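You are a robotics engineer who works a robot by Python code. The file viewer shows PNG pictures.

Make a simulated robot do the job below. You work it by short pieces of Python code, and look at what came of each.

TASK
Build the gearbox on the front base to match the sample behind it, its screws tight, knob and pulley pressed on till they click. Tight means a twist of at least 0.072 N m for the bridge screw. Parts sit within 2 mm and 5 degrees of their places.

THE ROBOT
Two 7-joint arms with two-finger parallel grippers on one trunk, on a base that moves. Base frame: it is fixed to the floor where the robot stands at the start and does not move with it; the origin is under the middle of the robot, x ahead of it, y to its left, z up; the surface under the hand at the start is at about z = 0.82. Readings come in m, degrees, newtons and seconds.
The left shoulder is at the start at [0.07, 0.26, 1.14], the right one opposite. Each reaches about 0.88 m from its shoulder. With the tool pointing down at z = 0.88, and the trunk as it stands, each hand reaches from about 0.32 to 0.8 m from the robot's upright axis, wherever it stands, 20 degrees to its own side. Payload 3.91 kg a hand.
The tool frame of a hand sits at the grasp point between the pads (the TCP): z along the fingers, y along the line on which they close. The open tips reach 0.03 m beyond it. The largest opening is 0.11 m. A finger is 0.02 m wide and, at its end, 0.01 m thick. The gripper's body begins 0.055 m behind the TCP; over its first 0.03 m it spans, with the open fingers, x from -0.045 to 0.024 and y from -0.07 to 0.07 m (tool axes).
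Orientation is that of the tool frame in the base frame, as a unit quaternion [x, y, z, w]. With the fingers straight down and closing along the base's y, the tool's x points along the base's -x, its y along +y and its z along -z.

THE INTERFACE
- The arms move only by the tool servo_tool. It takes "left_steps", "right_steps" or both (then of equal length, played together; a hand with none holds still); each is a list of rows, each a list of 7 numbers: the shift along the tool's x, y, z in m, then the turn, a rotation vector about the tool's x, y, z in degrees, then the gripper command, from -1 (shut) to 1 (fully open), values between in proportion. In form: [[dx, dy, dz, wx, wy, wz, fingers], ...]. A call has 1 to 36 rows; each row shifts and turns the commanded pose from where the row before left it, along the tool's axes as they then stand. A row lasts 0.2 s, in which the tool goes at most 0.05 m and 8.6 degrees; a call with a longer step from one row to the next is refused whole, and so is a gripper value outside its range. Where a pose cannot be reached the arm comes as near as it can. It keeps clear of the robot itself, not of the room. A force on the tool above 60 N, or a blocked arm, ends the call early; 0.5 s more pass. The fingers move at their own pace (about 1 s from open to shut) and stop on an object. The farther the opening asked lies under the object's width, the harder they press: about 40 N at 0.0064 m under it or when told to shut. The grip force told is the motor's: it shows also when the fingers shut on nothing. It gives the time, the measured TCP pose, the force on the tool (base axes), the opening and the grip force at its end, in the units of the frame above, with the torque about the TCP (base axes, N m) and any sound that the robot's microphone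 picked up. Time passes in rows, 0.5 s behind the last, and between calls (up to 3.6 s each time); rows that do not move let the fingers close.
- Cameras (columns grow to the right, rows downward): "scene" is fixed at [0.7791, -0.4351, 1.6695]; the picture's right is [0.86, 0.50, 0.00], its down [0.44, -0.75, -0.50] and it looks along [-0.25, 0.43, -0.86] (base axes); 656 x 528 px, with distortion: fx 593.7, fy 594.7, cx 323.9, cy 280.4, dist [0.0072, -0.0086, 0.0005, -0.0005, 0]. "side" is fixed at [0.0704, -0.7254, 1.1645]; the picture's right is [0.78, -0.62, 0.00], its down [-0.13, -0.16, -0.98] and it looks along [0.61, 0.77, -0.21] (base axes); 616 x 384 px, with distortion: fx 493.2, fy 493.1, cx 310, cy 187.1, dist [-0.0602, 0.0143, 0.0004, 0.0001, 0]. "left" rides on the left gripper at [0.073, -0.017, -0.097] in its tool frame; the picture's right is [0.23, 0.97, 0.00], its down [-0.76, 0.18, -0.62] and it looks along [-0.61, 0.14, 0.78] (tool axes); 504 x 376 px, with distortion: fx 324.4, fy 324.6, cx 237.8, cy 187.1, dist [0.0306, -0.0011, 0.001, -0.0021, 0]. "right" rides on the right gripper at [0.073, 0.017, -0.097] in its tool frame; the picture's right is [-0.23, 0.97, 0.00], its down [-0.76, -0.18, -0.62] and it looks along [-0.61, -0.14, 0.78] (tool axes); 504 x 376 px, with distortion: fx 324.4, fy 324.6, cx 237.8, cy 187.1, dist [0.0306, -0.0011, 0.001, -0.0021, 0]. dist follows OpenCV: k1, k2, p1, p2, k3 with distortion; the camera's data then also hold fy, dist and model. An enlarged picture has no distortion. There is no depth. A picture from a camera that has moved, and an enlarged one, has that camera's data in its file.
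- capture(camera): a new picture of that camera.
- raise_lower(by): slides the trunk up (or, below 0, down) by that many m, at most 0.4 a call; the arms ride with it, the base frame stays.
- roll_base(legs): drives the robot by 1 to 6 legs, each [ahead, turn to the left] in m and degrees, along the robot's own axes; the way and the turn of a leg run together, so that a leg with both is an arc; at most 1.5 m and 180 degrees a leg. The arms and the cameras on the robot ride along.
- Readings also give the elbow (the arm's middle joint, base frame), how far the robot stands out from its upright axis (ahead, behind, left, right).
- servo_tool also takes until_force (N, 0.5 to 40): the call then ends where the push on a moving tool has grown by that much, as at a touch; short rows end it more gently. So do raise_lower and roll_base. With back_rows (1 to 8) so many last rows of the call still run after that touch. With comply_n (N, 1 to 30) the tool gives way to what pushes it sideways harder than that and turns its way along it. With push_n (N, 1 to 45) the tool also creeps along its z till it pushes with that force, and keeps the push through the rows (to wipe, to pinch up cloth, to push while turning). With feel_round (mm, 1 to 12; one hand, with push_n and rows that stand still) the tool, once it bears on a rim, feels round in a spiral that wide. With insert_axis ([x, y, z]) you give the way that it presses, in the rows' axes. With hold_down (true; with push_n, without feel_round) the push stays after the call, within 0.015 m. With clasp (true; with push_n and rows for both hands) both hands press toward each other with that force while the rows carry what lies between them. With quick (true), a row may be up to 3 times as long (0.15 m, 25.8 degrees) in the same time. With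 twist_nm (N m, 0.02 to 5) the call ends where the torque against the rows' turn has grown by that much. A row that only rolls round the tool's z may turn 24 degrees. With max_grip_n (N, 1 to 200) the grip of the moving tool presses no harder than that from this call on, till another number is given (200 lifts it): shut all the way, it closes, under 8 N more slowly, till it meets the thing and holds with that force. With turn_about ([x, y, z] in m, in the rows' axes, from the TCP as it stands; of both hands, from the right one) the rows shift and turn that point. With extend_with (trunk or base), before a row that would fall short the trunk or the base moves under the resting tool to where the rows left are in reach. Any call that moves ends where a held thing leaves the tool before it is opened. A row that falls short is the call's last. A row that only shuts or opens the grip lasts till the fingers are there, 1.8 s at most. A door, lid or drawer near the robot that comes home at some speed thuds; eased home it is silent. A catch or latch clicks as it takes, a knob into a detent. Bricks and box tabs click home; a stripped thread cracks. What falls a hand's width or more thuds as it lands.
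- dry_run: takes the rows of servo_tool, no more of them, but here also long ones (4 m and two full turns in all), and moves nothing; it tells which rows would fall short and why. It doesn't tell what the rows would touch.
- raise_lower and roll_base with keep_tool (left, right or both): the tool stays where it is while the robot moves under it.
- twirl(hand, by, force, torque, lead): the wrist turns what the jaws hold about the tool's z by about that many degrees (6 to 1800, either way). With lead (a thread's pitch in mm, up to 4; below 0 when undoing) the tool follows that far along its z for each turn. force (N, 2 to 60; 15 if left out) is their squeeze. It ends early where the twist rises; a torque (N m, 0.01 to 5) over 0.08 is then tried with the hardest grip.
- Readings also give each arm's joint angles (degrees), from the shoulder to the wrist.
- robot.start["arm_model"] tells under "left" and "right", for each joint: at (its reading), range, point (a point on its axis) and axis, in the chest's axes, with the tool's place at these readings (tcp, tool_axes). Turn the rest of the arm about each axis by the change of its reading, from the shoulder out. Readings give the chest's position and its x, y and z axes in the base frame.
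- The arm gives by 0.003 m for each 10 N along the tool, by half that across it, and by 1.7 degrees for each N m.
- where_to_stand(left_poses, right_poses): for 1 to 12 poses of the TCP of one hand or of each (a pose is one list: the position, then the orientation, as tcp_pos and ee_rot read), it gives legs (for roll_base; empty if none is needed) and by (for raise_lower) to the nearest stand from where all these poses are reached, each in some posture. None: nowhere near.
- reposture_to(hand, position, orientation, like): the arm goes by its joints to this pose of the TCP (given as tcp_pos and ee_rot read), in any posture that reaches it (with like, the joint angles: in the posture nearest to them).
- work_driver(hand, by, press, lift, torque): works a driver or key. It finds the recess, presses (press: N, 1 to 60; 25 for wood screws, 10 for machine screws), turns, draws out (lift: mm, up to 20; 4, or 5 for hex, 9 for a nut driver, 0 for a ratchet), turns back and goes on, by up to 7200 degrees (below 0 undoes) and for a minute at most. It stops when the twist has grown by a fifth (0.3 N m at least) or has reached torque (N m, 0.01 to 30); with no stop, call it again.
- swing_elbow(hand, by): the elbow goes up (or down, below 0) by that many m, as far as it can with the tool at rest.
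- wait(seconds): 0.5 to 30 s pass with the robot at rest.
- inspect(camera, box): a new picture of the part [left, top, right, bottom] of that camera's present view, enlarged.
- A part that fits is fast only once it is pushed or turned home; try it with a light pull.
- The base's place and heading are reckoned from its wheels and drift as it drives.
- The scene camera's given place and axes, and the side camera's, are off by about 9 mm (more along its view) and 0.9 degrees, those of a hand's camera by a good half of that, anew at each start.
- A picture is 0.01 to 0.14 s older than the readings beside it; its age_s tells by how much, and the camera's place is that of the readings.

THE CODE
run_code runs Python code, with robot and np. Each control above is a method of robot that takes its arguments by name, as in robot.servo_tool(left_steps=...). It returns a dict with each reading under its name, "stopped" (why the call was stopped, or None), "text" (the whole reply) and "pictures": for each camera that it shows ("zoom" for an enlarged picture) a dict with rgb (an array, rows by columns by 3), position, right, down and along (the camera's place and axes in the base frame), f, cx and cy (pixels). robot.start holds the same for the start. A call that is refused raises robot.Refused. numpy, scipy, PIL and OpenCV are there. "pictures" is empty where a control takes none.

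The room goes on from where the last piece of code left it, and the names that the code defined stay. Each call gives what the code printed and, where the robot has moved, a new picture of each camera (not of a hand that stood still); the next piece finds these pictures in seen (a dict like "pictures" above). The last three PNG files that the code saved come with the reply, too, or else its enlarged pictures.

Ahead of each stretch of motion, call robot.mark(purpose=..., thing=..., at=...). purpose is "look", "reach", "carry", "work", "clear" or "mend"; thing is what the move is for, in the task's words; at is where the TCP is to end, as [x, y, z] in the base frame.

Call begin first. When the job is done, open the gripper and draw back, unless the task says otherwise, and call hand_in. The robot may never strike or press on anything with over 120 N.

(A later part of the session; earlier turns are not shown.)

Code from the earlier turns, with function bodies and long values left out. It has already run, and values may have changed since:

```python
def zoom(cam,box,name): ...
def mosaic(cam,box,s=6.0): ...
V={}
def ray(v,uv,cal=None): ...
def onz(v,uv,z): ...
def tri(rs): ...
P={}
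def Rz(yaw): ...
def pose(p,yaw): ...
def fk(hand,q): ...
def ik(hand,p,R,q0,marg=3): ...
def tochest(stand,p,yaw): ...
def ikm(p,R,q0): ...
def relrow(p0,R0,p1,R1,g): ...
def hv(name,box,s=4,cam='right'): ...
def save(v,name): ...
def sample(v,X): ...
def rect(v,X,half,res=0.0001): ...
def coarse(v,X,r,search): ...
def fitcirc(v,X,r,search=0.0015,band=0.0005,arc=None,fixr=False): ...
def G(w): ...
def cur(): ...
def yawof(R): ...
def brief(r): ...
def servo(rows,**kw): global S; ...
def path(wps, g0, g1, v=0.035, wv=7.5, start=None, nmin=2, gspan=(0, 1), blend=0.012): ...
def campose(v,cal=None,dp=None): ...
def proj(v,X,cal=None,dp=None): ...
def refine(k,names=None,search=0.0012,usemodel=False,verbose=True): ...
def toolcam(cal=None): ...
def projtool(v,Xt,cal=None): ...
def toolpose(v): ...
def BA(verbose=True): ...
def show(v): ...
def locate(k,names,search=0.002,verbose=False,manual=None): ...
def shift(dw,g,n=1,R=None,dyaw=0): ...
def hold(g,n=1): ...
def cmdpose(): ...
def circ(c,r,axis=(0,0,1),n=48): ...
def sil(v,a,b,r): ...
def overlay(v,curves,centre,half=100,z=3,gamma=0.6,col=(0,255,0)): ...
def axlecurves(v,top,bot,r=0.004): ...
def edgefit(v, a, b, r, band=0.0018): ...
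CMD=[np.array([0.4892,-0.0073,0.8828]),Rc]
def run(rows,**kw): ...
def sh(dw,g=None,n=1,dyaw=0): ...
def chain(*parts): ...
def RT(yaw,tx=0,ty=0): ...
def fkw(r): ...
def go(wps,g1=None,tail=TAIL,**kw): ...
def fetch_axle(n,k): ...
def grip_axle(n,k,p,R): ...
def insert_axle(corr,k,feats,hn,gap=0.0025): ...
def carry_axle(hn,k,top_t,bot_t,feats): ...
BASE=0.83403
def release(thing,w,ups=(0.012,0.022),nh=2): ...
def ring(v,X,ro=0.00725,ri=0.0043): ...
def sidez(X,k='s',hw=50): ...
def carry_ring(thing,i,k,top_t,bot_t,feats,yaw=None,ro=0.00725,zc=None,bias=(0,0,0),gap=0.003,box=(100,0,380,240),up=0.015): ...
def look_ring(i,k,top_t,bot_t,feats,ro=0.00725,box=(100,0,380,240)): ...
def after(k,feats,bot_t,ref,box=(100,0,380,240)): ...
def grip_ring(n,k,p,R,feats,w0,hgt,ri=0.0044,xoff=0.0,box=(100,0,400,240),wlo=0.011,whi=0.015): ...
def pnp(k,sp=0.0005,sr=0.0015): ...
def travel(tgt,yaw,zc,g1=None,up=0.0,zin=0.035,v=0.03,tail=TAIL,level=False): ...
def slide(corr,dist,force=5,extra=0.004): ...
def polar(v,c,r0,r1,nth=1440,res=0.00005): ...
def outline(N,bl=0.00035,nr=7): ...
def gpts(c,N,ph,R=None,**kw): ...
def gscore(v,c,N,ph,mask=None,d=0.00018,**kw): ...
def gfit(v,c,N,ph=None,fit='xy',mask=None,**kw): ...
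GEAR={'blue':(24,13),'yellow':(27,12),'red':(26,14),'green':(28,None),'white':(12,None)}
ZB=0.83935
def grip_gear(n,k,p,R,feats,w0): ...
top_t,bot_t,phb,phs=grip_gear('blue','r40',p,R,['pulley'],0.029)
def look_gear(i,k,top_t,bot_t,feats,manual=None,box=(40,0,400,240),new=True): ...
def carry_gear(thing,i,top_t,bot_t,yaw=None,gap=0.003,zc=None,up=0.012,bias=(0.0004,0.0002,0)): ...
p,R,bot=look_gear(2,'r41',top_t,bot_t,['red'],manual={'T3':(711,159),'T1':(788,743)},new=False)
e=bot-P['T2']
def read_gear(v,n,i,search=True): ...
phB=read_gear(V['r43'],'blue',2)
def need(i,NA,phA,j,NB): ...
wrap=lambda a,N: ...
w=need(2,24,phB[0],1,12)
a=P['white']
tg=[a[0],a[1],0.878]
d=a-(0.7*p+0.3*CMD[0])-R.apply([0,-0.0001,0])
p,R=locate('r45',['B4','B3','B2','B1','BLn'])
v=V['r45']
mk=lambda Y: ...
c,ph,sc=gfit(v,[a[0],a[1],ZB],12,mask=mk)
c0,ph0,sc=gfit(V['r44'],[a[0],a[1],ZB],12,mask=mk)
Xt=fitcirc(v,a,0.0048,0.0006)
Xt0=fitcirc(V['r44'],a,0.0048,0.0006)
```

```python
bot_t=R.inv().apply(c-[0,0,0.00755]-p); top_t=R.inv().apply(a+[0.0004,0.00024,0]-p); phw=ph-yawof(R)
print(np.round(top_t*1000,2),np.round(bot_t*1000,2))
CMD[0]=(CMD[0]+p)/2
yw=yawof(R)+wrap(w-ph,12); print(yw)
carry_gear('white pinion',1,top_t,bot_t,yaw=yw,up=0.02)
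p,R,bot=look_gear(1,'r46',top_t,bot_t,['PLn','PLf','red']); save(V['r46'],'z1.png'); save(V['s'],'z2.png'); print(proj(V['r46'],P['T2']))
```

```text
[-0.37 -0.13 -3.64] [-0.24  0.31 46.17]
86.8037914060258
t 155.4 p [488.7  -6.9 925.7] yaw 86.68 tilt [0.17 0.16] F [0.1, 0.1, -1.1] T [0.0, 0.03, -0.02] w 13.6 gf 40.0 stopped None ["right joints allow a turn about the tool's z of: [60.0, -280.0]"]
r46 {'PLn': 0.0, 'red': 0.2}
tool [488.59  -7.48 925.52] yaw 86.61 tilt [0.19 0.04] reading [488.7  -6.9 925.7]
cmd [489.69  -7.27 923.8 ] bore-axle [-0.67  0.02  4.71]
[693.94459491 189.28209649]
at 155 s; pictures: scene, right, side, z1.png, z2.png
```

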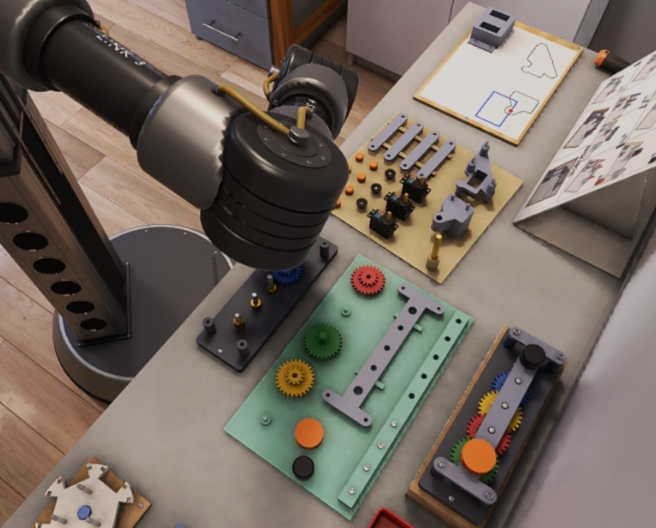

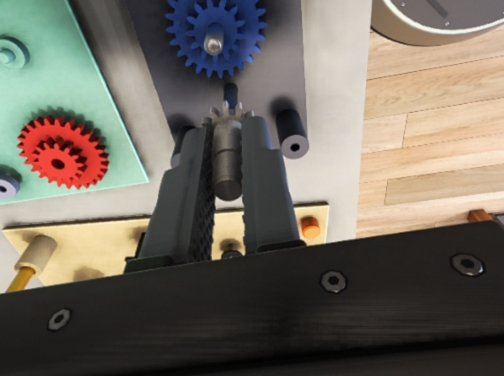

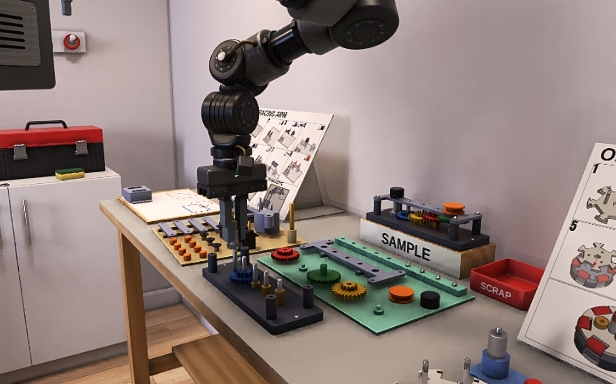

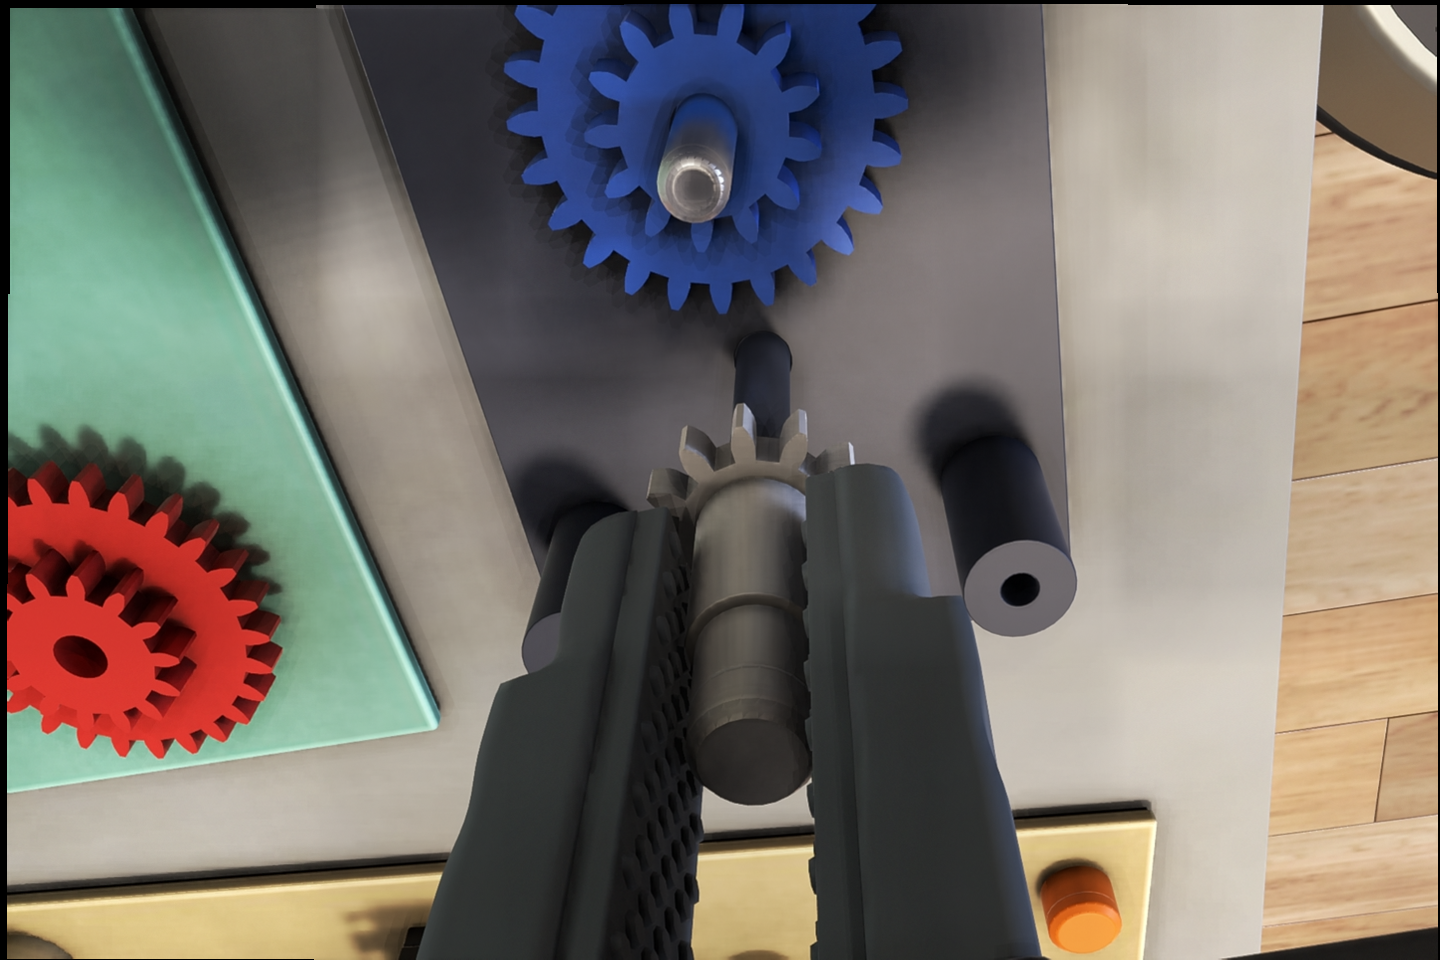

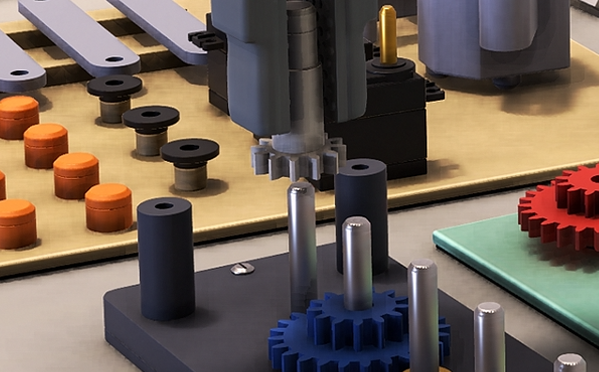

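```python
v=V['r46']
c2,ph2,sc=gfit(v,bot+[0,0,0.00755],12,mask=mk); print(np.round((c2-bot)*1000,2),ph2,sc)
phB2=read_gear(v,'blue',2); w=need(2,24,phB2[0],1,12); print('need',w)
e=np.array([c2[0],c2[1],bot[2]])-P['T1']; print(np.round(e*1000,2))
assert abs(wrap(w-ph2,12))<1.0
r=slide(-0.8*e[:2],e[2]+0.0406)
p,R,d=after('r47',['PLn','red'],bot_t,P['H1'],box=(100,0,400,240)); save(sidez(P['H1']+[0,0,0.02]),'z1.png'); save(V['r47'],'z2.png')
```

```text
[0.11 0.07 7.55] 23.837700822435618 0.5083290639332889
blue 24 off [ 0.23 -0.26] phase 1.68 score 1.48
blue 13 off [ 0.2  -0.27] phase 15.00 score 1.81
need 24.33114382353625
[-0.56  0.1   4.71]
t 159.3 p [489.9  -8.2 879.1] yaw 86.68 tilt [0.08 0.08] F [0.1, 0.1, 0.0] T [-0.01, 0.02, -0.02] w 13.6 gf 40.3 stopped stopped in row 17 (right hand): the force on the tool changed by as much as was asked; the commanded pose now lies on the row's line, as far along as the tool got ["right joints allow a turn about the tool's z of: [60.0, -280.0]", "stopped in row 17 (right hand): the force on the tool changed by as much as was asked; the commanded pose now lies on the row's line, as far along as the tool got"]
r47 {'PLn': 0.1}
tool [489.5   -7.46 879.47] yaw 86.59 tilt [0.11 0.25] reading [489.9  -8.2 879.1]
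cmd [490.14  -7.34 879.1 ] bottom-seat [ 0.17  0.22 -0.73]
at 159 s; pictures: scene, right, side, z1.png, z2.png
```

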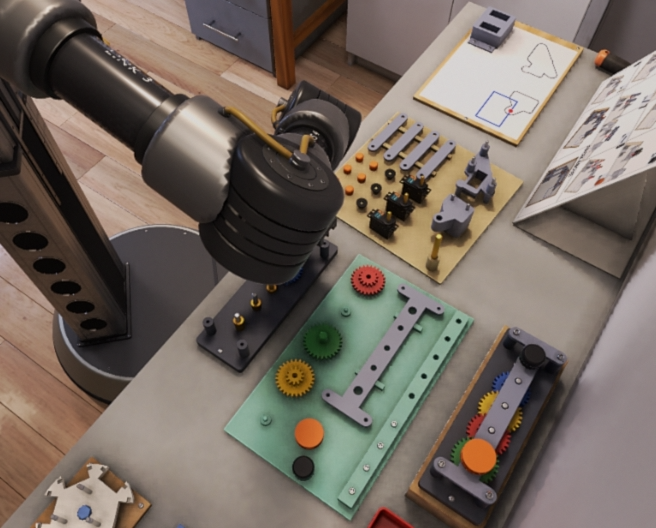

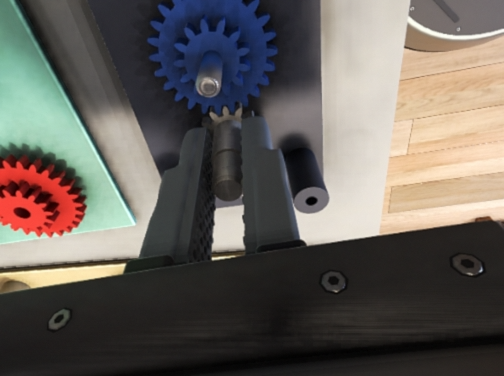

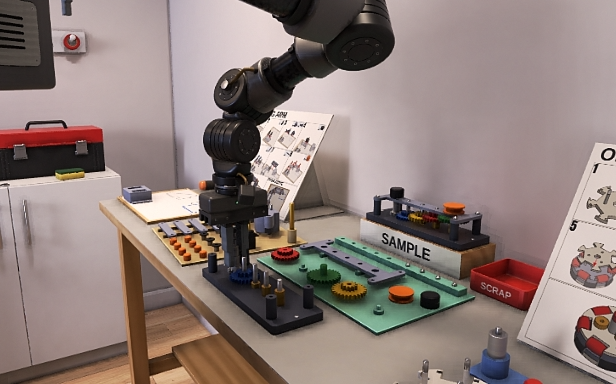

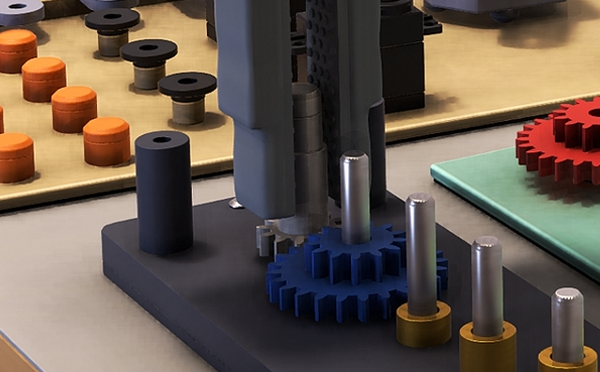

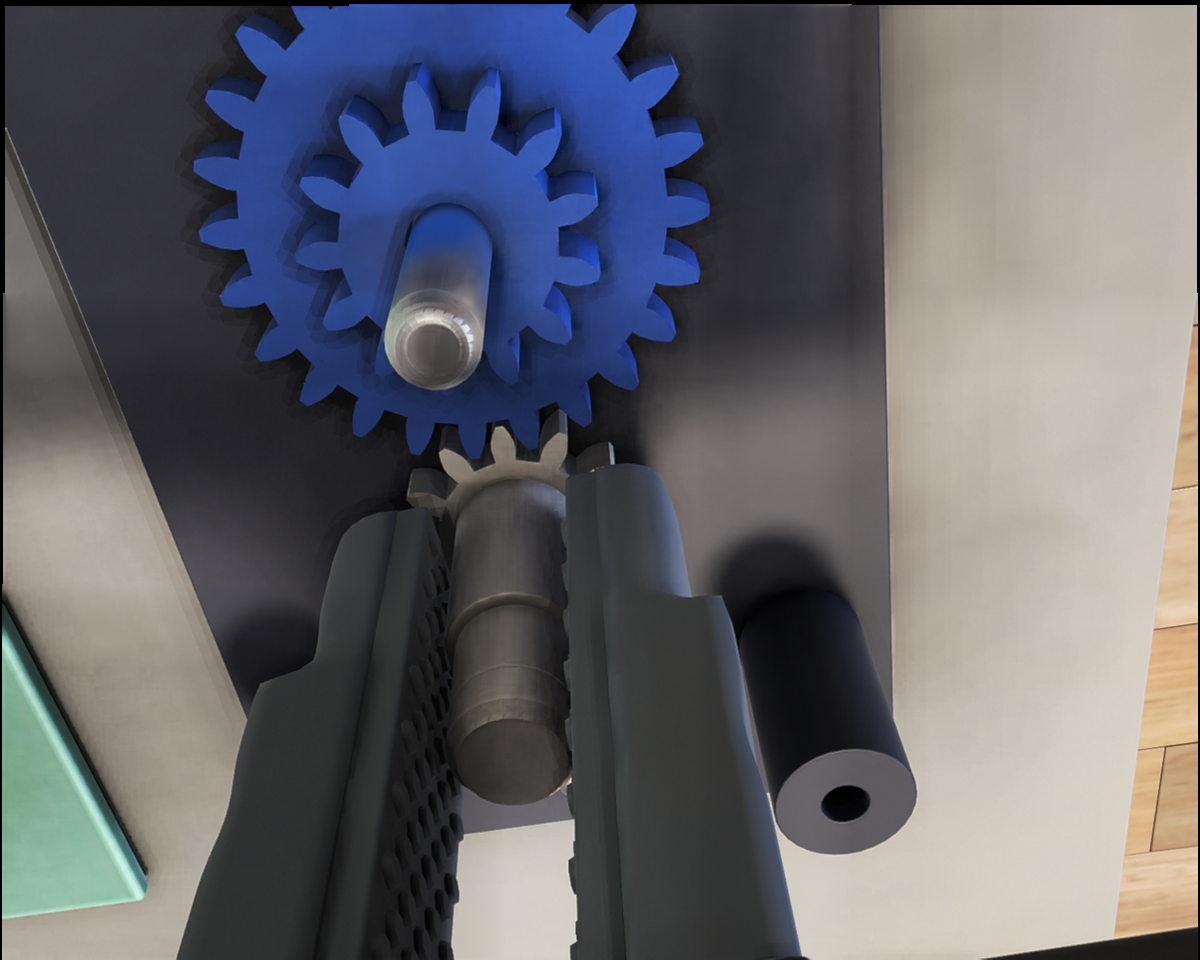

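```python
CMD[0]=np.array([0.4897,-0.0074,0.8795]); CMD[1]=RT(86.6,0.1,0.12)
release('white pinion',0.024,ups=(0.013,0.031))
hv('r48',[100,0,400,240],4); p,R=locate('r48',['PLn'])
phB=read_gear(V['r48'],'blue',2); w=need(2,13,phB[1],3,27); print('yellow needs',w,'turn',wrap(w-10.85,27))
a=P['yellow']; tg=[a[0],a[1],ZB+0.0035+0.03]
robot.mark(purpose='reach',thing='yellow gear',at=[float(a[0]),float(a[1]),0.871])
run(travel(tg,99.17,0.932,G(0.036),zin=0.035,level=True))
hv('r49',[60,0,420,240],4); p,R=locate('r49',['yellow','pulley','BRn','B5'],verbose=True)
print('cmd',np.round(CMD[0]*1000,2),'in tool',np.round(R.inv().apply(a-p)*1000,2)); save(V['r49'],'z1.png')
V['scene3']=mosaic('scene',[230,225,340,313],6); save(V['scene3'],'z2.png')
```

```text
t 160.9 p [489.2  -8.5 924. ] yaw 86.68 tilt [0.17 0.16] F [-0.4, 0.5, 0.3] T [0.0, 0.0, 0.0] w 23.6 gf 0.1 stopped None ["right joints allow a turn about the tool's z of: [60.0, -280.0]"]
r48 {'PLn': 0.0}
tool [489.7   -7.98 924.25] yaw 86.62 tilt [0.15 0.23] reading [489.2  -8.5 924. ]
blue 24 off [ 0.21 -0.17] phase 1.74 score 1.46
blue 13 off [ 0.21 -0.18] phase 15.04 score 1.74
yellow needs 10.813025762064822 turn -0.03697423793517807
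t 164.6 p [ 588.5 -194.1  874.6] yaw 99.41 tilt [-0.01  0.16] F [0.9, 0.2, -0.4] T [-0.03, -0.03, -0.01] w 35.4 gf 0.0 stopped None ["right joints allow a turn about the tool's z of: [120.0, -230.0]"]
r49 yellow:ok d[ 0.21 -0.36] r4.20 e0.001; BRn:ok d[ 0.12 -0.37] r3.02 e0.020
r49 {'yellow': 0.0, 'BRn': 0.0}
tool [ 588.5  -193.97  874.07] yaw 99.30 tilt [0.09 0.13] reading [ 588.5 -194.1  874.6]
cmd [ 588.68 -194.24  872.85] in tool [ 0.35 -0.08 26.71]
at 165 s; pictures: scene, right, side, z1.png, z2.png
```

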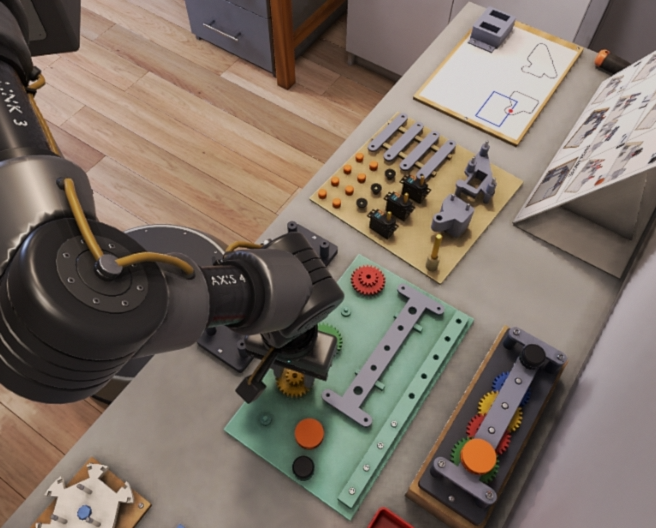

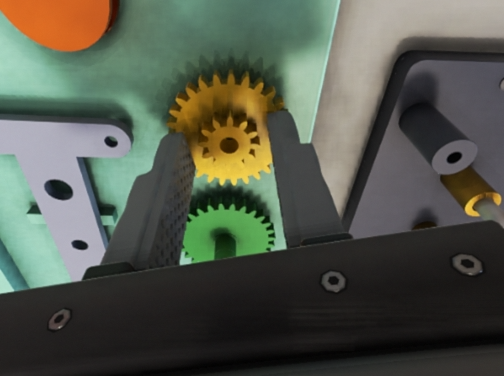

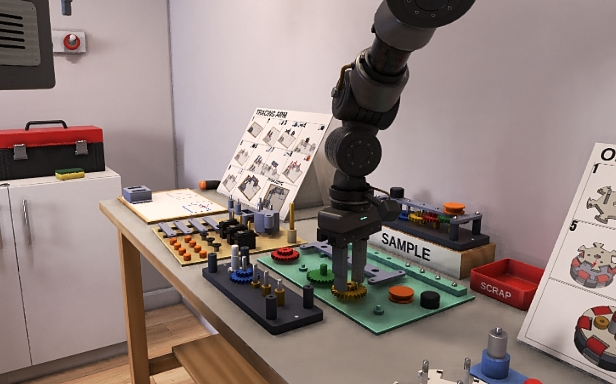

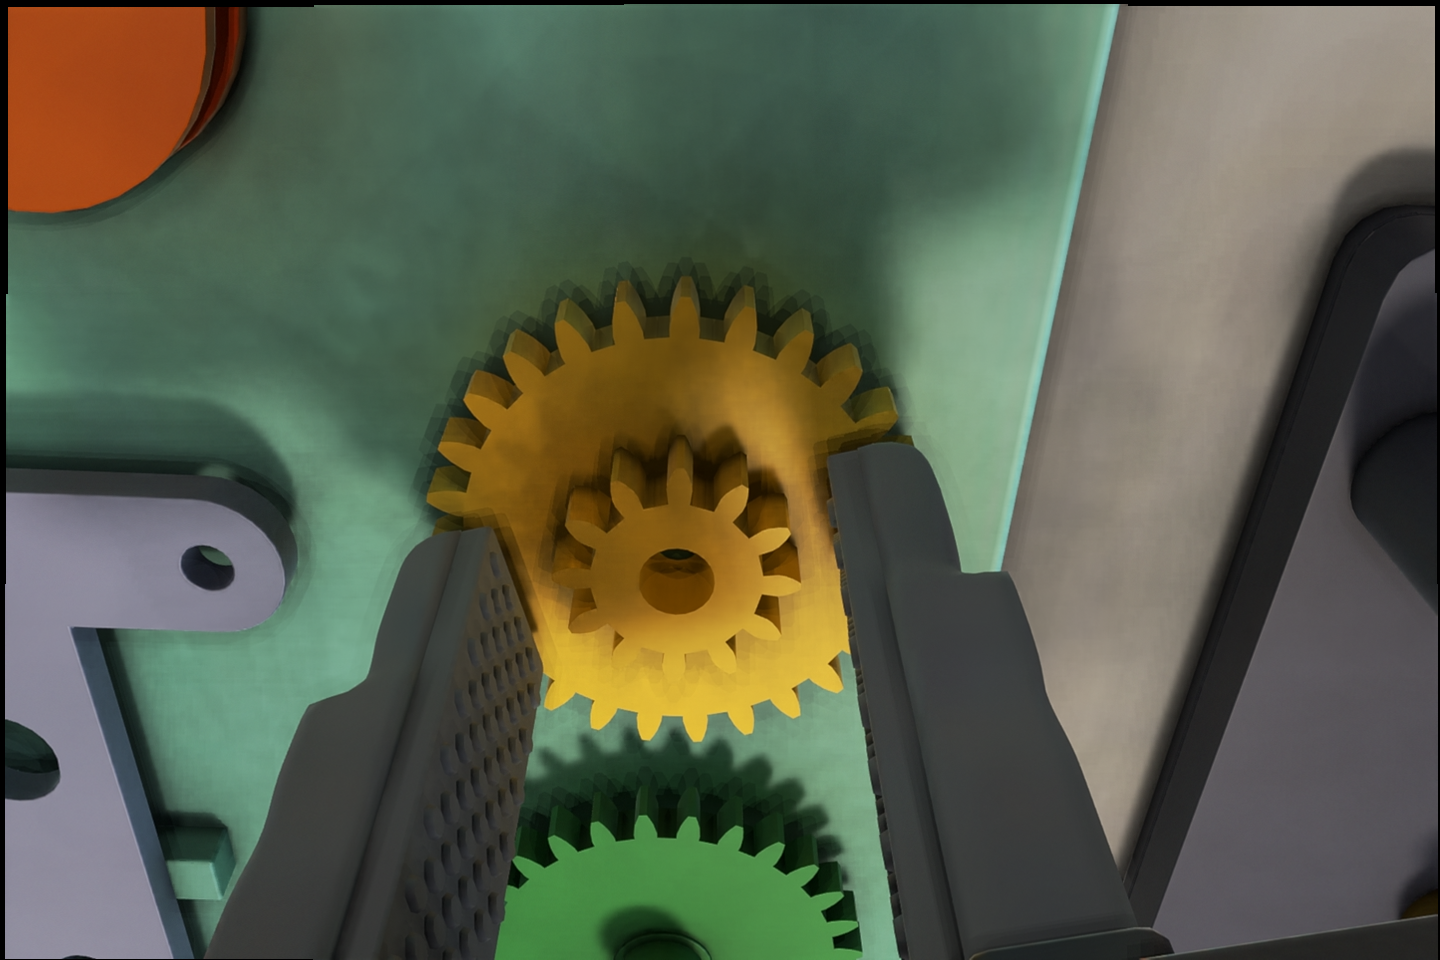

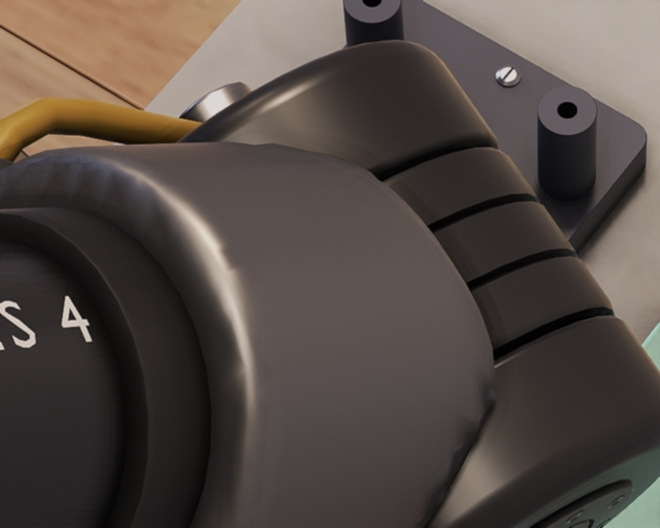

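```python
top_t,bot_t,phb,phs=grip_gear('yellow','r50',p,R,['BRn','B5'],0.027)
yw=yawof(cur()[1])+wrap(w-(phb+yawof(cur()[1])),27); print('yaw',yw)
carry_gear('yellow gear',3,top_t,bot_t,yaw=yw,up=0.035)
p,R,bot=look_gear(3,'r51',top_t,bot_t,['red']); save(V['r51'],'z1.png'); save(V['s'],'z2.png'); print(proj(V['r51'],P['T4']),proj(V['r51'],P['T2']))
```

```text
t 166.2 p [ 589.  -194.5  871.2] yaw 99.49 tilt [ 0.35 -0.3 ] F [-0.8, -0.2, -0.2] T [0.01, 0.01, -0.02] w 25.7 gf 40.2 stopped None ["right joints allow a turn about the tool's z of: [120.0, -230.0]"]
r50 {'BRn': 0.1}
tool [ 589.07 -194.48  870.7 ] yaw 99.28 tilt [ 0.24 -0.28] reading [ 589.  -194.5  871.2]
moved [0.48 0.27 0.  ] 0.0042080832257858835 0.0014127464052016495
small [-0.09 -0.03  0.  ] 24.22 big [-0.05  0.02 -8.  ] 10.77 before [10.84 24.17] 0.9707512026117128 0.8890070800003369
cmd [ 588.7  -194.45  869.89] in hand [-0.61 -0.09 23.33] [-0.7  -0.04 38.83]
yaw 99.31623108029784
t 169.8 p [480.9 -82.6 916.8] yaw 99.33 tilt [-0.15 -0.17] F [0.4, 0.2, 0.3] T [0.0, 0.03, -0.01] w 25.7 gf 39.7 stopped None ["right joints allow a turn about the tool's z of: [80.0, -260.0]"]
r51 {'red': 0.2}
tool [481.34 -82.5  916.67] yaw 99.15 tilt [-0.12 -0.19] reading [480.9 -82.6 916.8]
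cmd [481.7  -83.13 916.46] bore-axle [-0.27  0.9   3.2 ]
[766.67841972 182.15374416] [750.63957305 774.11849722]
at 170 s; pictures: scene, right, side, z1.png, z2.png
```

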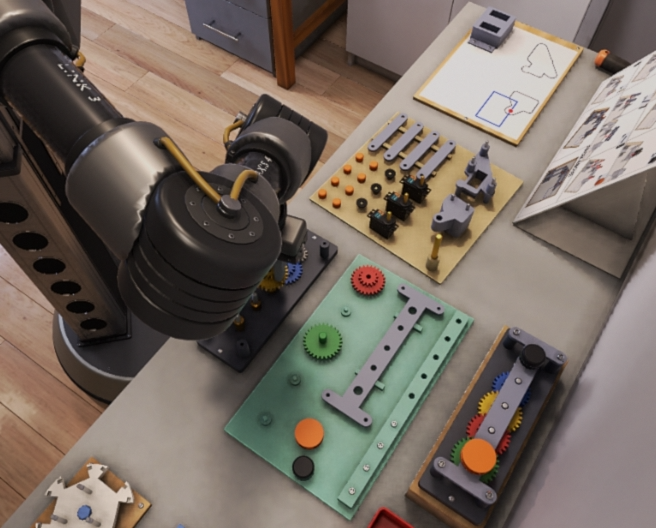

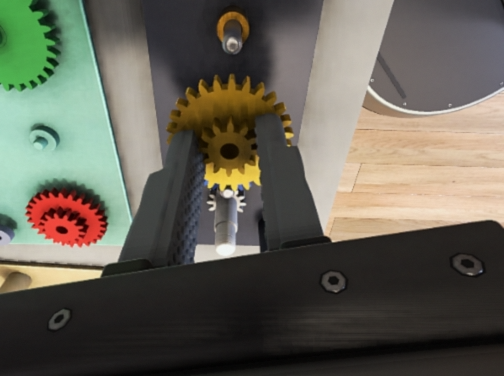

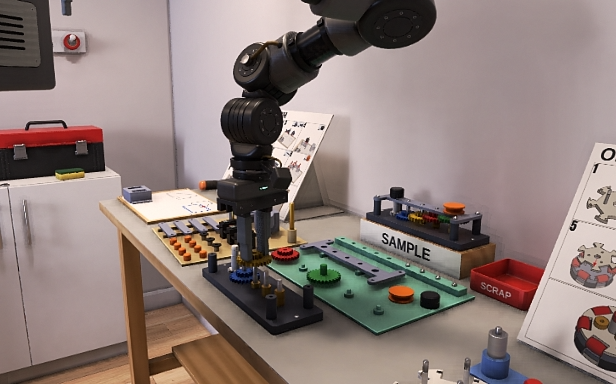

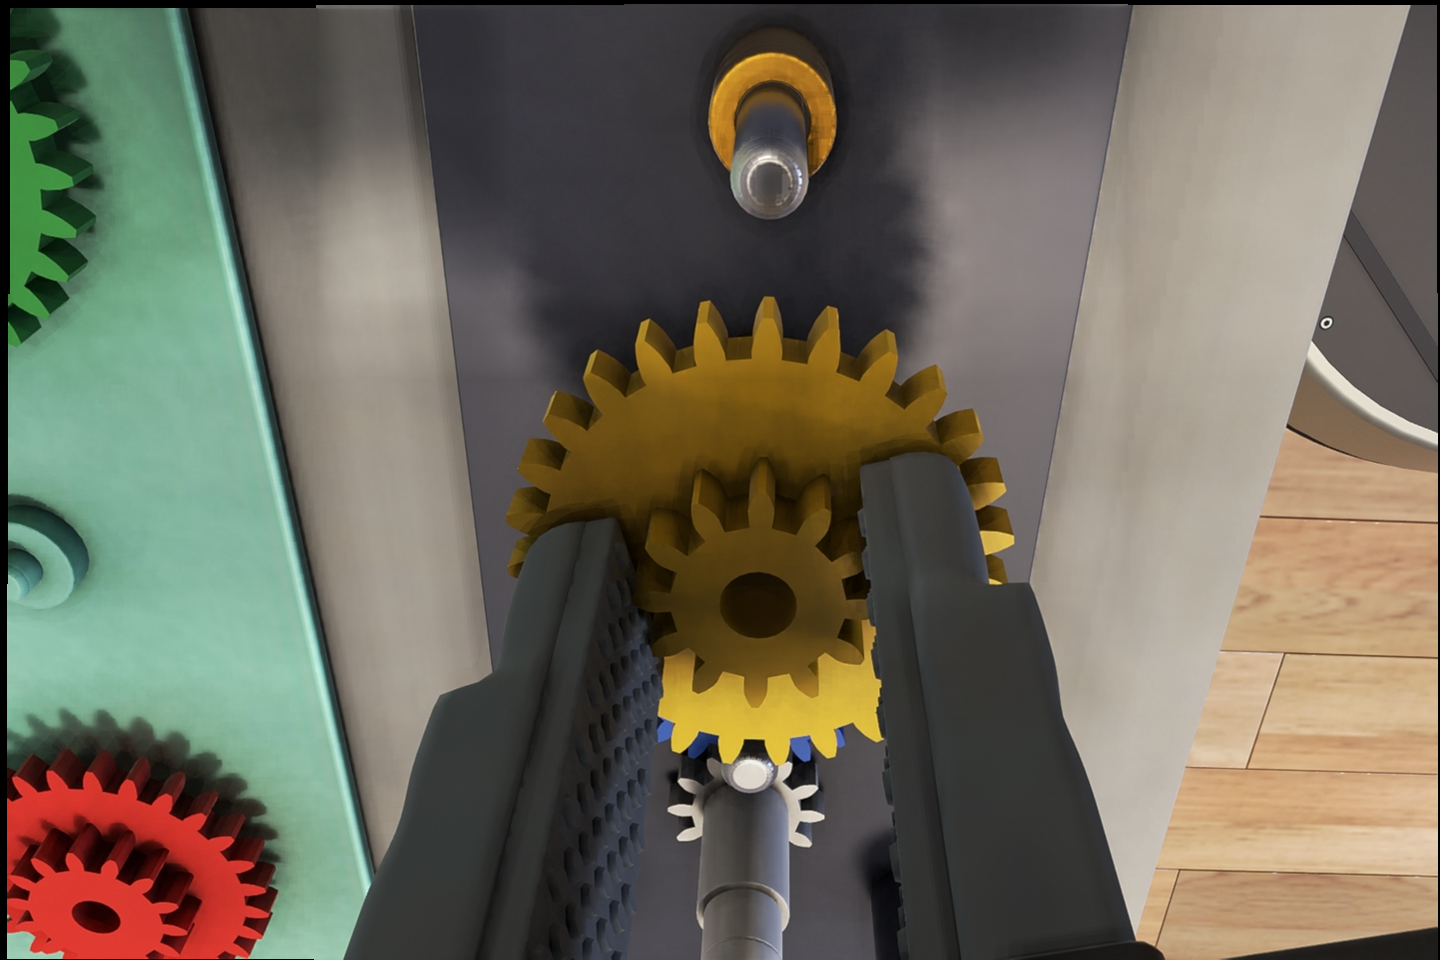

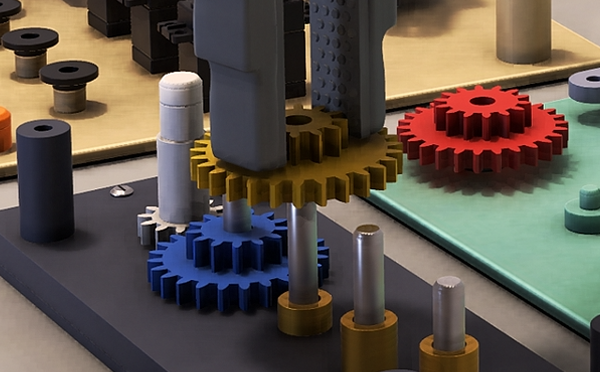

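```python
p,R,bot=look_gear(3,'r51',top_t,bot_t,['red'],manual={'T4':(769,181),'T2':(749,774)},new=False)
e=bot-P['T3']; print('phase',(phb+yawof(R))%(360/27),w)
r=slide(-0.8*e[:2],e[2]+0.0326)
p,R,d=after('r52',[],bot_t,P['H3']+[0,0,0.008],box=(100,0,400,240)); save(sidez(P['H3']+[0,0,0.02]),'z1.png'); save(V['r52'],'z2.png')
```

```text
r51 {'red': 0.6, 'T4': 0.6, 'T2': 2.3}
tool [481.48 -82.37 916.6 ] yaw 99.21 tilt [-0.12 -0.24] reading [480.9 -82.6 916.8]
cmd [481.7  -83.13 916.46] bore-axle [-0.13  1.    3.14]
phase 10.704158303640526 10.813025762064822
t 173.5 p [480.6 -84.1 879.8] yaw 99.33 tilt [-0.22 -0.26] F [0.0, 0.2, 0.1] T [-0.02, 0.0, -0.05] w 25.7 gf 40.2 stopped stopped in row 16 (right hand): the force on the tool changed by as much as was asked; the commanded pose now lies on the row's line, as far along as the tool got ["right joints allow a turn about the tool's z of: [80.0, -260.0]", "stopped in row 16 (right hand): the force on the tool changed by as much as was asked; the commanded pose now lies on the row's line, as far along as the tool got"]
r52 {}
tool [481.99 -82.39 880.78] yaw 99.27 tilt [-0.08 -0.16] reading [480.6 -84.1 879.8]
cmd [481.8  -83.93 879.8 ] bottom-seat [ 0.4   1.03 -0.08]
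at 174 s; pictures: scene, right, side, z1.png, z2.png
```

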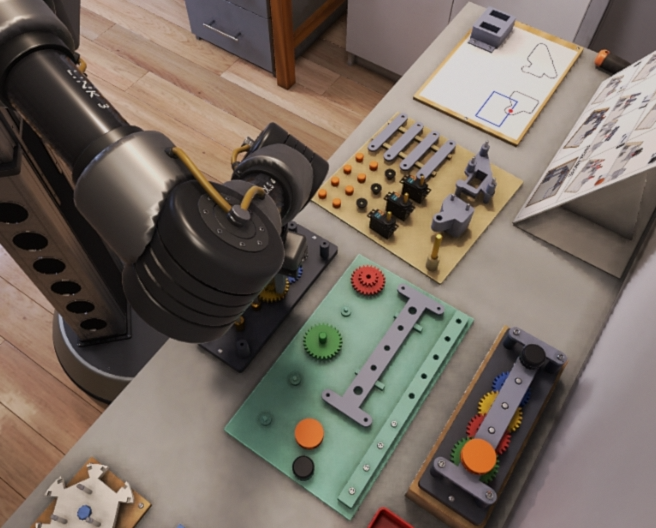

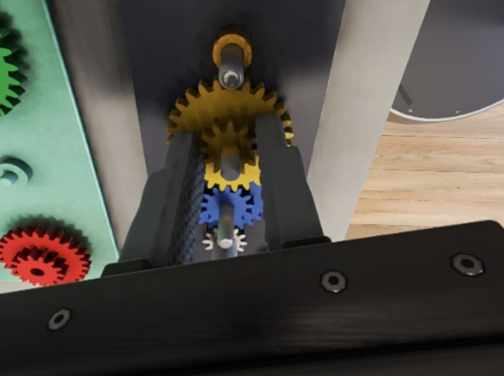

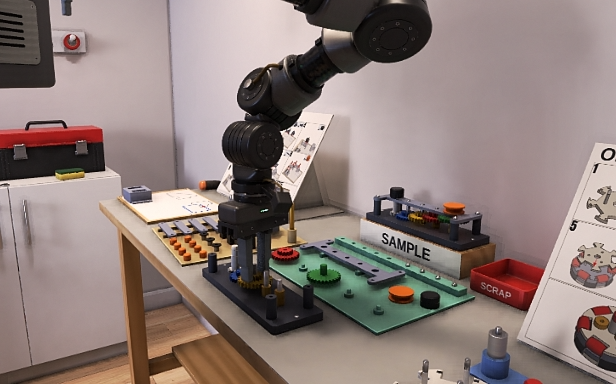

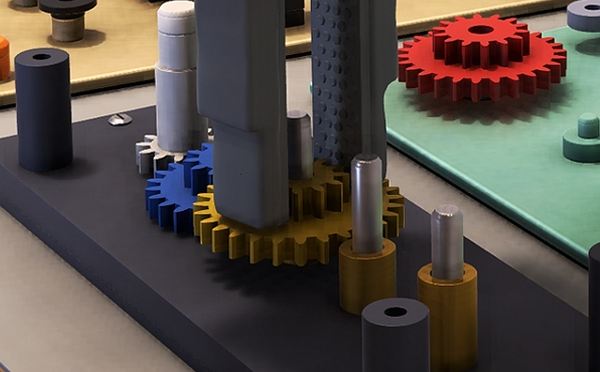

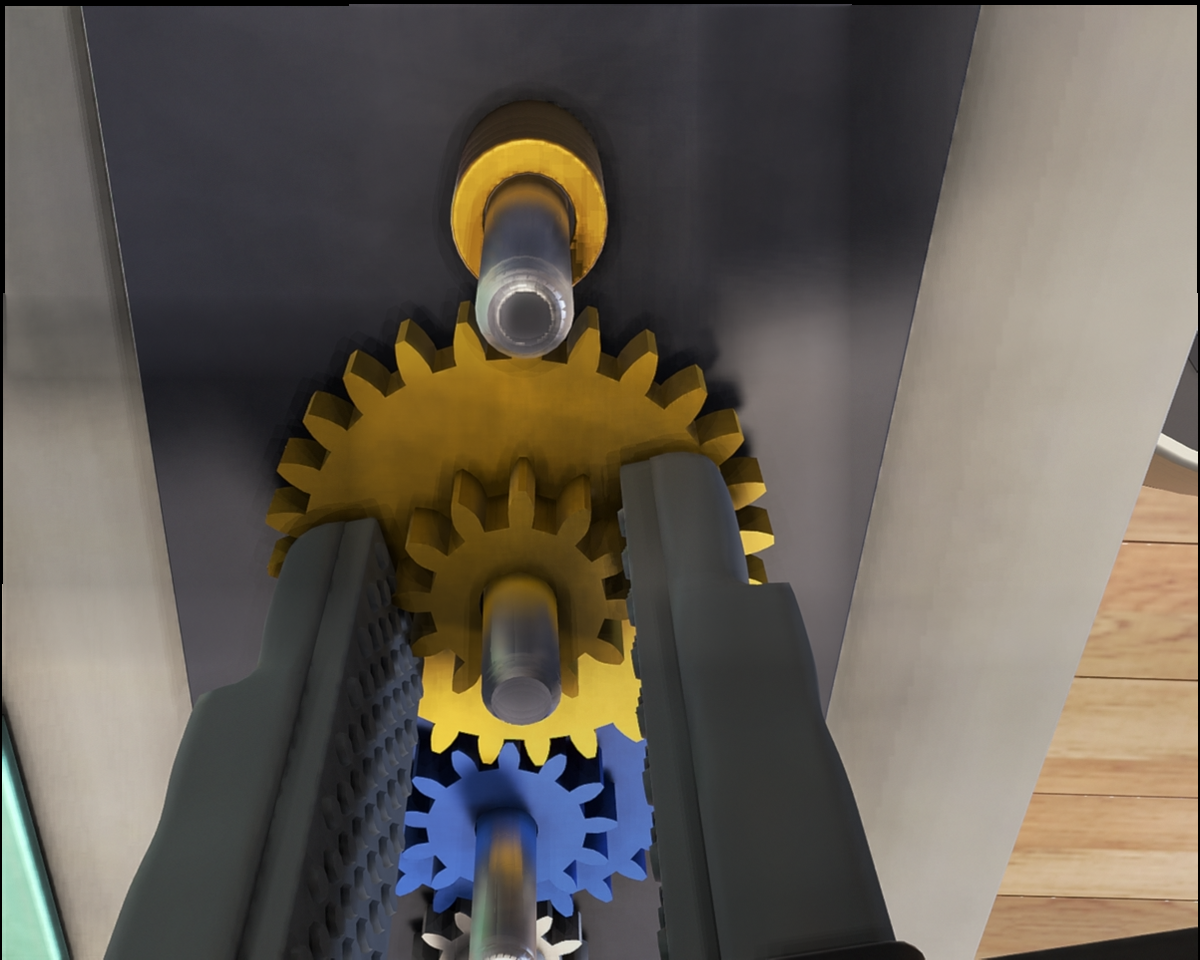

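```python
CMD[0]=np.array([0.4815,-0.0835,0.8805]); CMD[1]=RT(99.25,-0.15,-0.2)
release('yellow gear',0.036,ups=(0.013,0.024))
hv('r53',[100,0,400,240],4); p,R=locate('r53',[])
phY=read_gear(V['r53'],'yellow',3); w=need(3,12,phY[1],4,26); print('red needs',w,'turn',wrap(w-8.04,26))
a=P['red']; tg=[a[0],a[1],ZB+0.003+0.03]
robot.mark(purpose='reach',thing='red gear',at=[float(a[0]),float(a[1]),0.871])
run(travel(tg,84.24,0.932,G(0.040),zin=0.035,level=True))
hv('r54',[40,0,420,240],4); p,R=locate('r54',['red','BLn','B1','B2'],verbose=True)
print('cmd',np.round(CMD[0]*1000,2),'in tool',np.round(R.inv().apply(a-p)*1000,2)); save(V['r54'],'z1.png')
```

```text
t 175.0 p [479.5 -83.5 917.6] yaw 99.33 tilt [-0.07 -0.09] F [-0.3, 0.1, 0.7] T [0.0, 0.0, 0.01] w 35.6 gf 0.0 stopped None ["right joints allow a turn about the tool's z of: [80.0, -260.0]"]
r53 {}
tool [480.66 -83.84 916.35] yaw 99.22 tilt [-0.07 -0.19] reading [479.5 -83.5 917.6]
yellow 27 off [-0.19 -0.94] phase 10.74 score 2.04
yellow 12 off [-0.12 -0.97] phase 23.98 score 1.76
red needs 8.166563082137458 turn 0.1265630821374586
t 178.4 p [609.3   2.5 873.9] yaw 84.25 tilt [0.25 0.23] F [-0.5, 0.1, 0.4] T [0.01, -0.01, -0.02] w 39.7 gf 0.1 stopped None ["right joints allow a turn about the tool's z of: [90.0, -270.0]"]
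r54 red:ok d[-1.23 -0.03] r4.20 e0.001; BLn:BAD d[2.7  1.56] r2.95 e0.110; B1:ok d[-1.21  0.25] r6.98 e0.029
r54 {'red': 0.3, 'B1': 0.3}
tool [609.52   3.23 873.12] yaw 84.22 tilt [0.19 0.18] reading [609.3   2.5 873.9]
cmd [608.92   4.7  872.35] in tool [-1.3   0.81 25.76]
at 178 s; pictures: scene, right, side, z1.png
```

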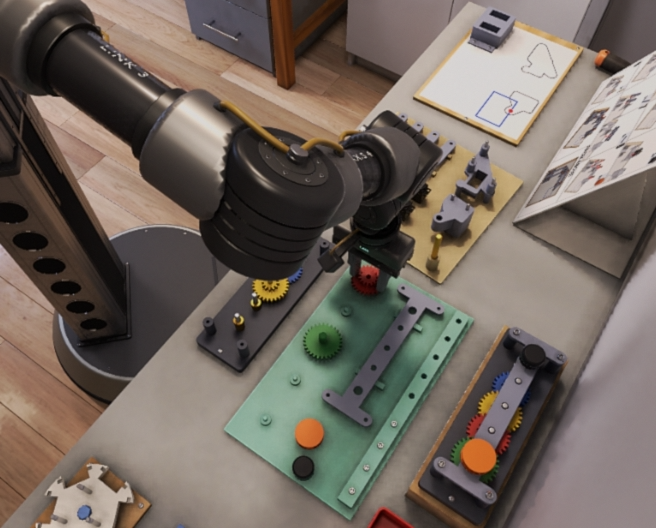

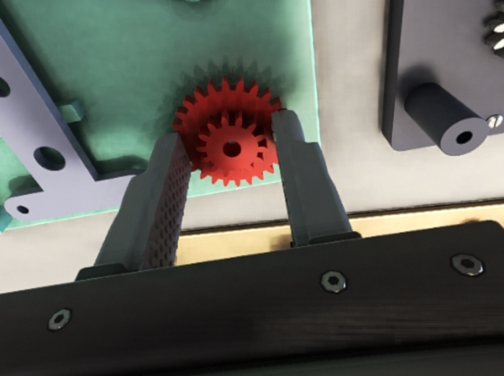

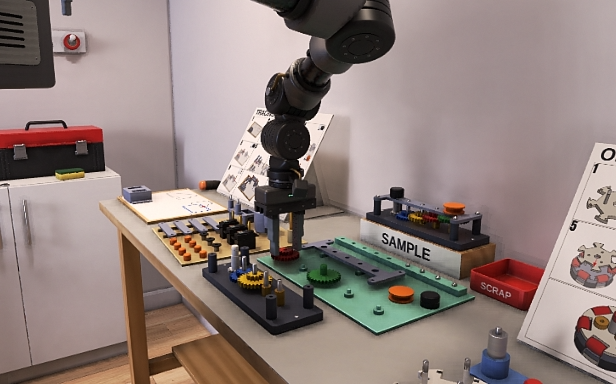

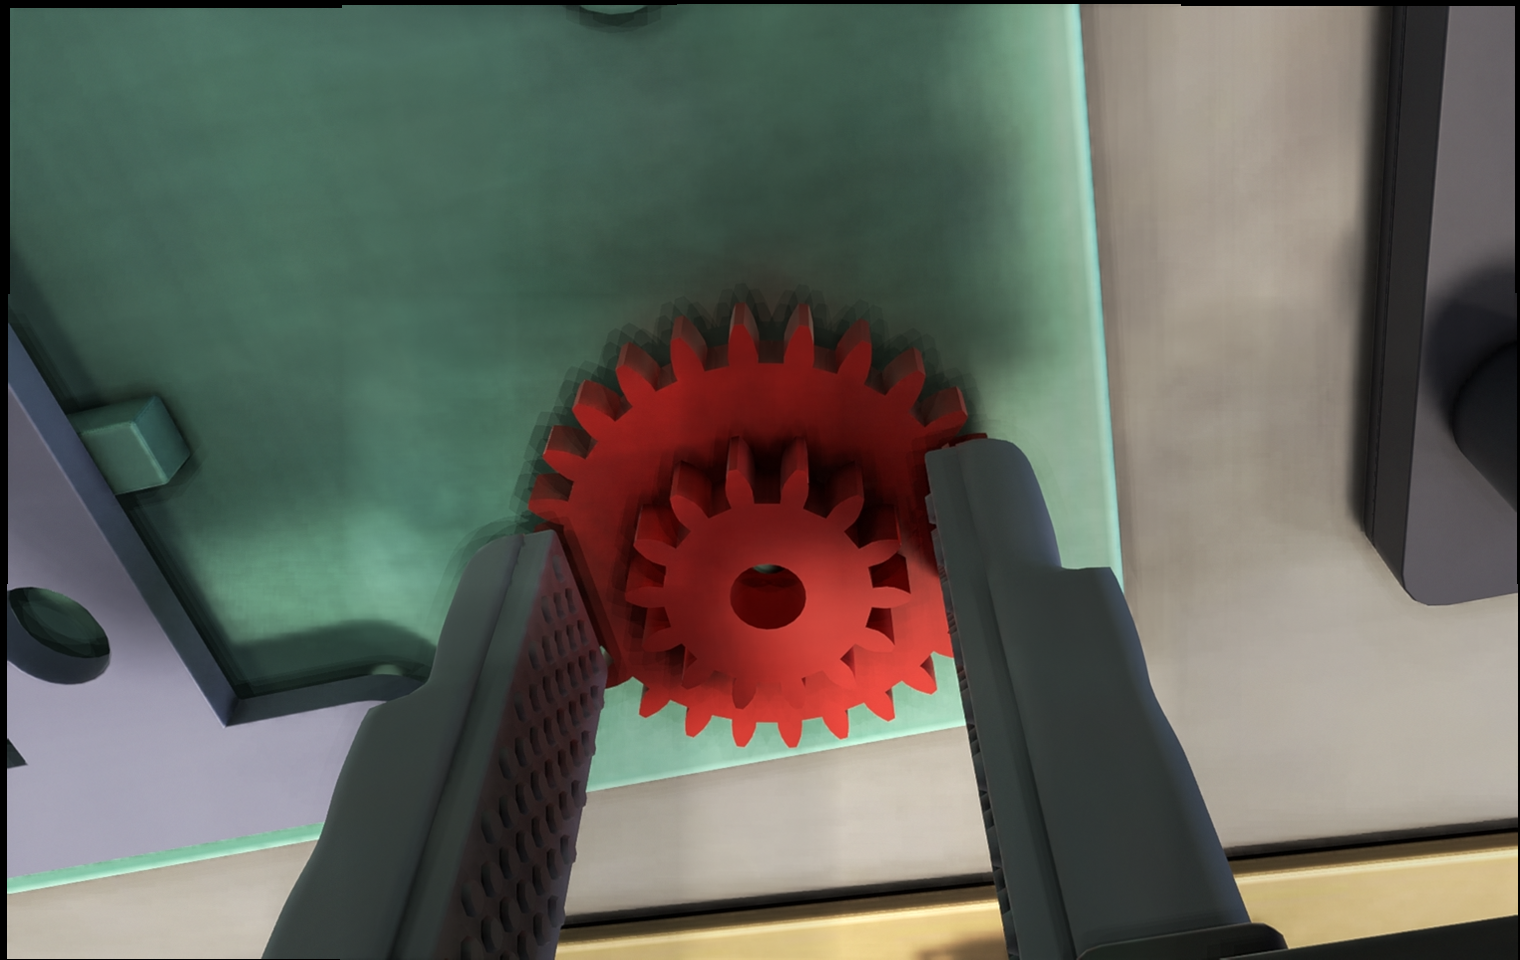

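```python
top_t,bot_t,phb,phs=grip_gear('red','r55',p,R,['B1'],0.031)
yw=yawof(cur()[1])+wrap(w-(phb+yawof(cur()[1])),26); print('yaw',yw)
carry_gear('red gear',4,top_t,bot_t,yaw=yw,up=0.035)
p,R,bot=look_gear(4,'r56',top_t,bot_t,[]); save(V['r56'],'z1.png'); save(V['s'],'z2.png'); print(proj(V['r56'],P['T5']),proj(V['r56'],P['T3']))
```

```text
t 179.8 p [607.9   3.8 870.9] yaw 84.25 tilt [0.25 0.23] F [0.5, 0.6, -0.2] T [0.0, 0.01, 0.02] w 30.0 gf 40.4 stopped None ["right joints allow a turn about the tool's z of: [90.0, -270.0]"]
r55 {}
tool [608.29   5.14 870.74] yaw 84.13 tilt [0.18 0.21] reading [607.9   3.8 870.9]
moved [-0.6 -0.1  0. ] 0.00419723392700081 0.0027330987480825896
small [-0.01 -0.    0.  ] 6.91 big [ 0.03 -0.05 -8.  ] 8.01 before [8.04 7.07] 0.908065380612705 0.8737853449592701
cmd [608.41   5.73 870.21] in hand [ 0.63 -0.03 23.38] [6.900e-01 1.000e-02 3.888e+01]
yaw 84.27813196971174
t 183.5 p [ 477.5 -121.5  916. ] yaw 84.25 tilt [0.25 0.23] F [0.1, -1.2, 0.2] T [0.01, 0.02, 0.02] w 30.0 gf 39.7 stopped None ["right joints allow a turn about the tool's z of: [70.0, -270.0]"]
r56 {}
tool [ 477.84 -122.49  915.88] yaw 84.13 tilt [0.09 0.2 ] reading [ 477.5 -121.5  916. ]
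cmd [ 477.94 -119.89  916.52] bore-axle [ 0.19 -2.43  2.36]
[669.39974854 171.45083477] [830.15733914 769.34329818]
at 184 s; pictures: scene, right, side, z1.png, z2.png
```

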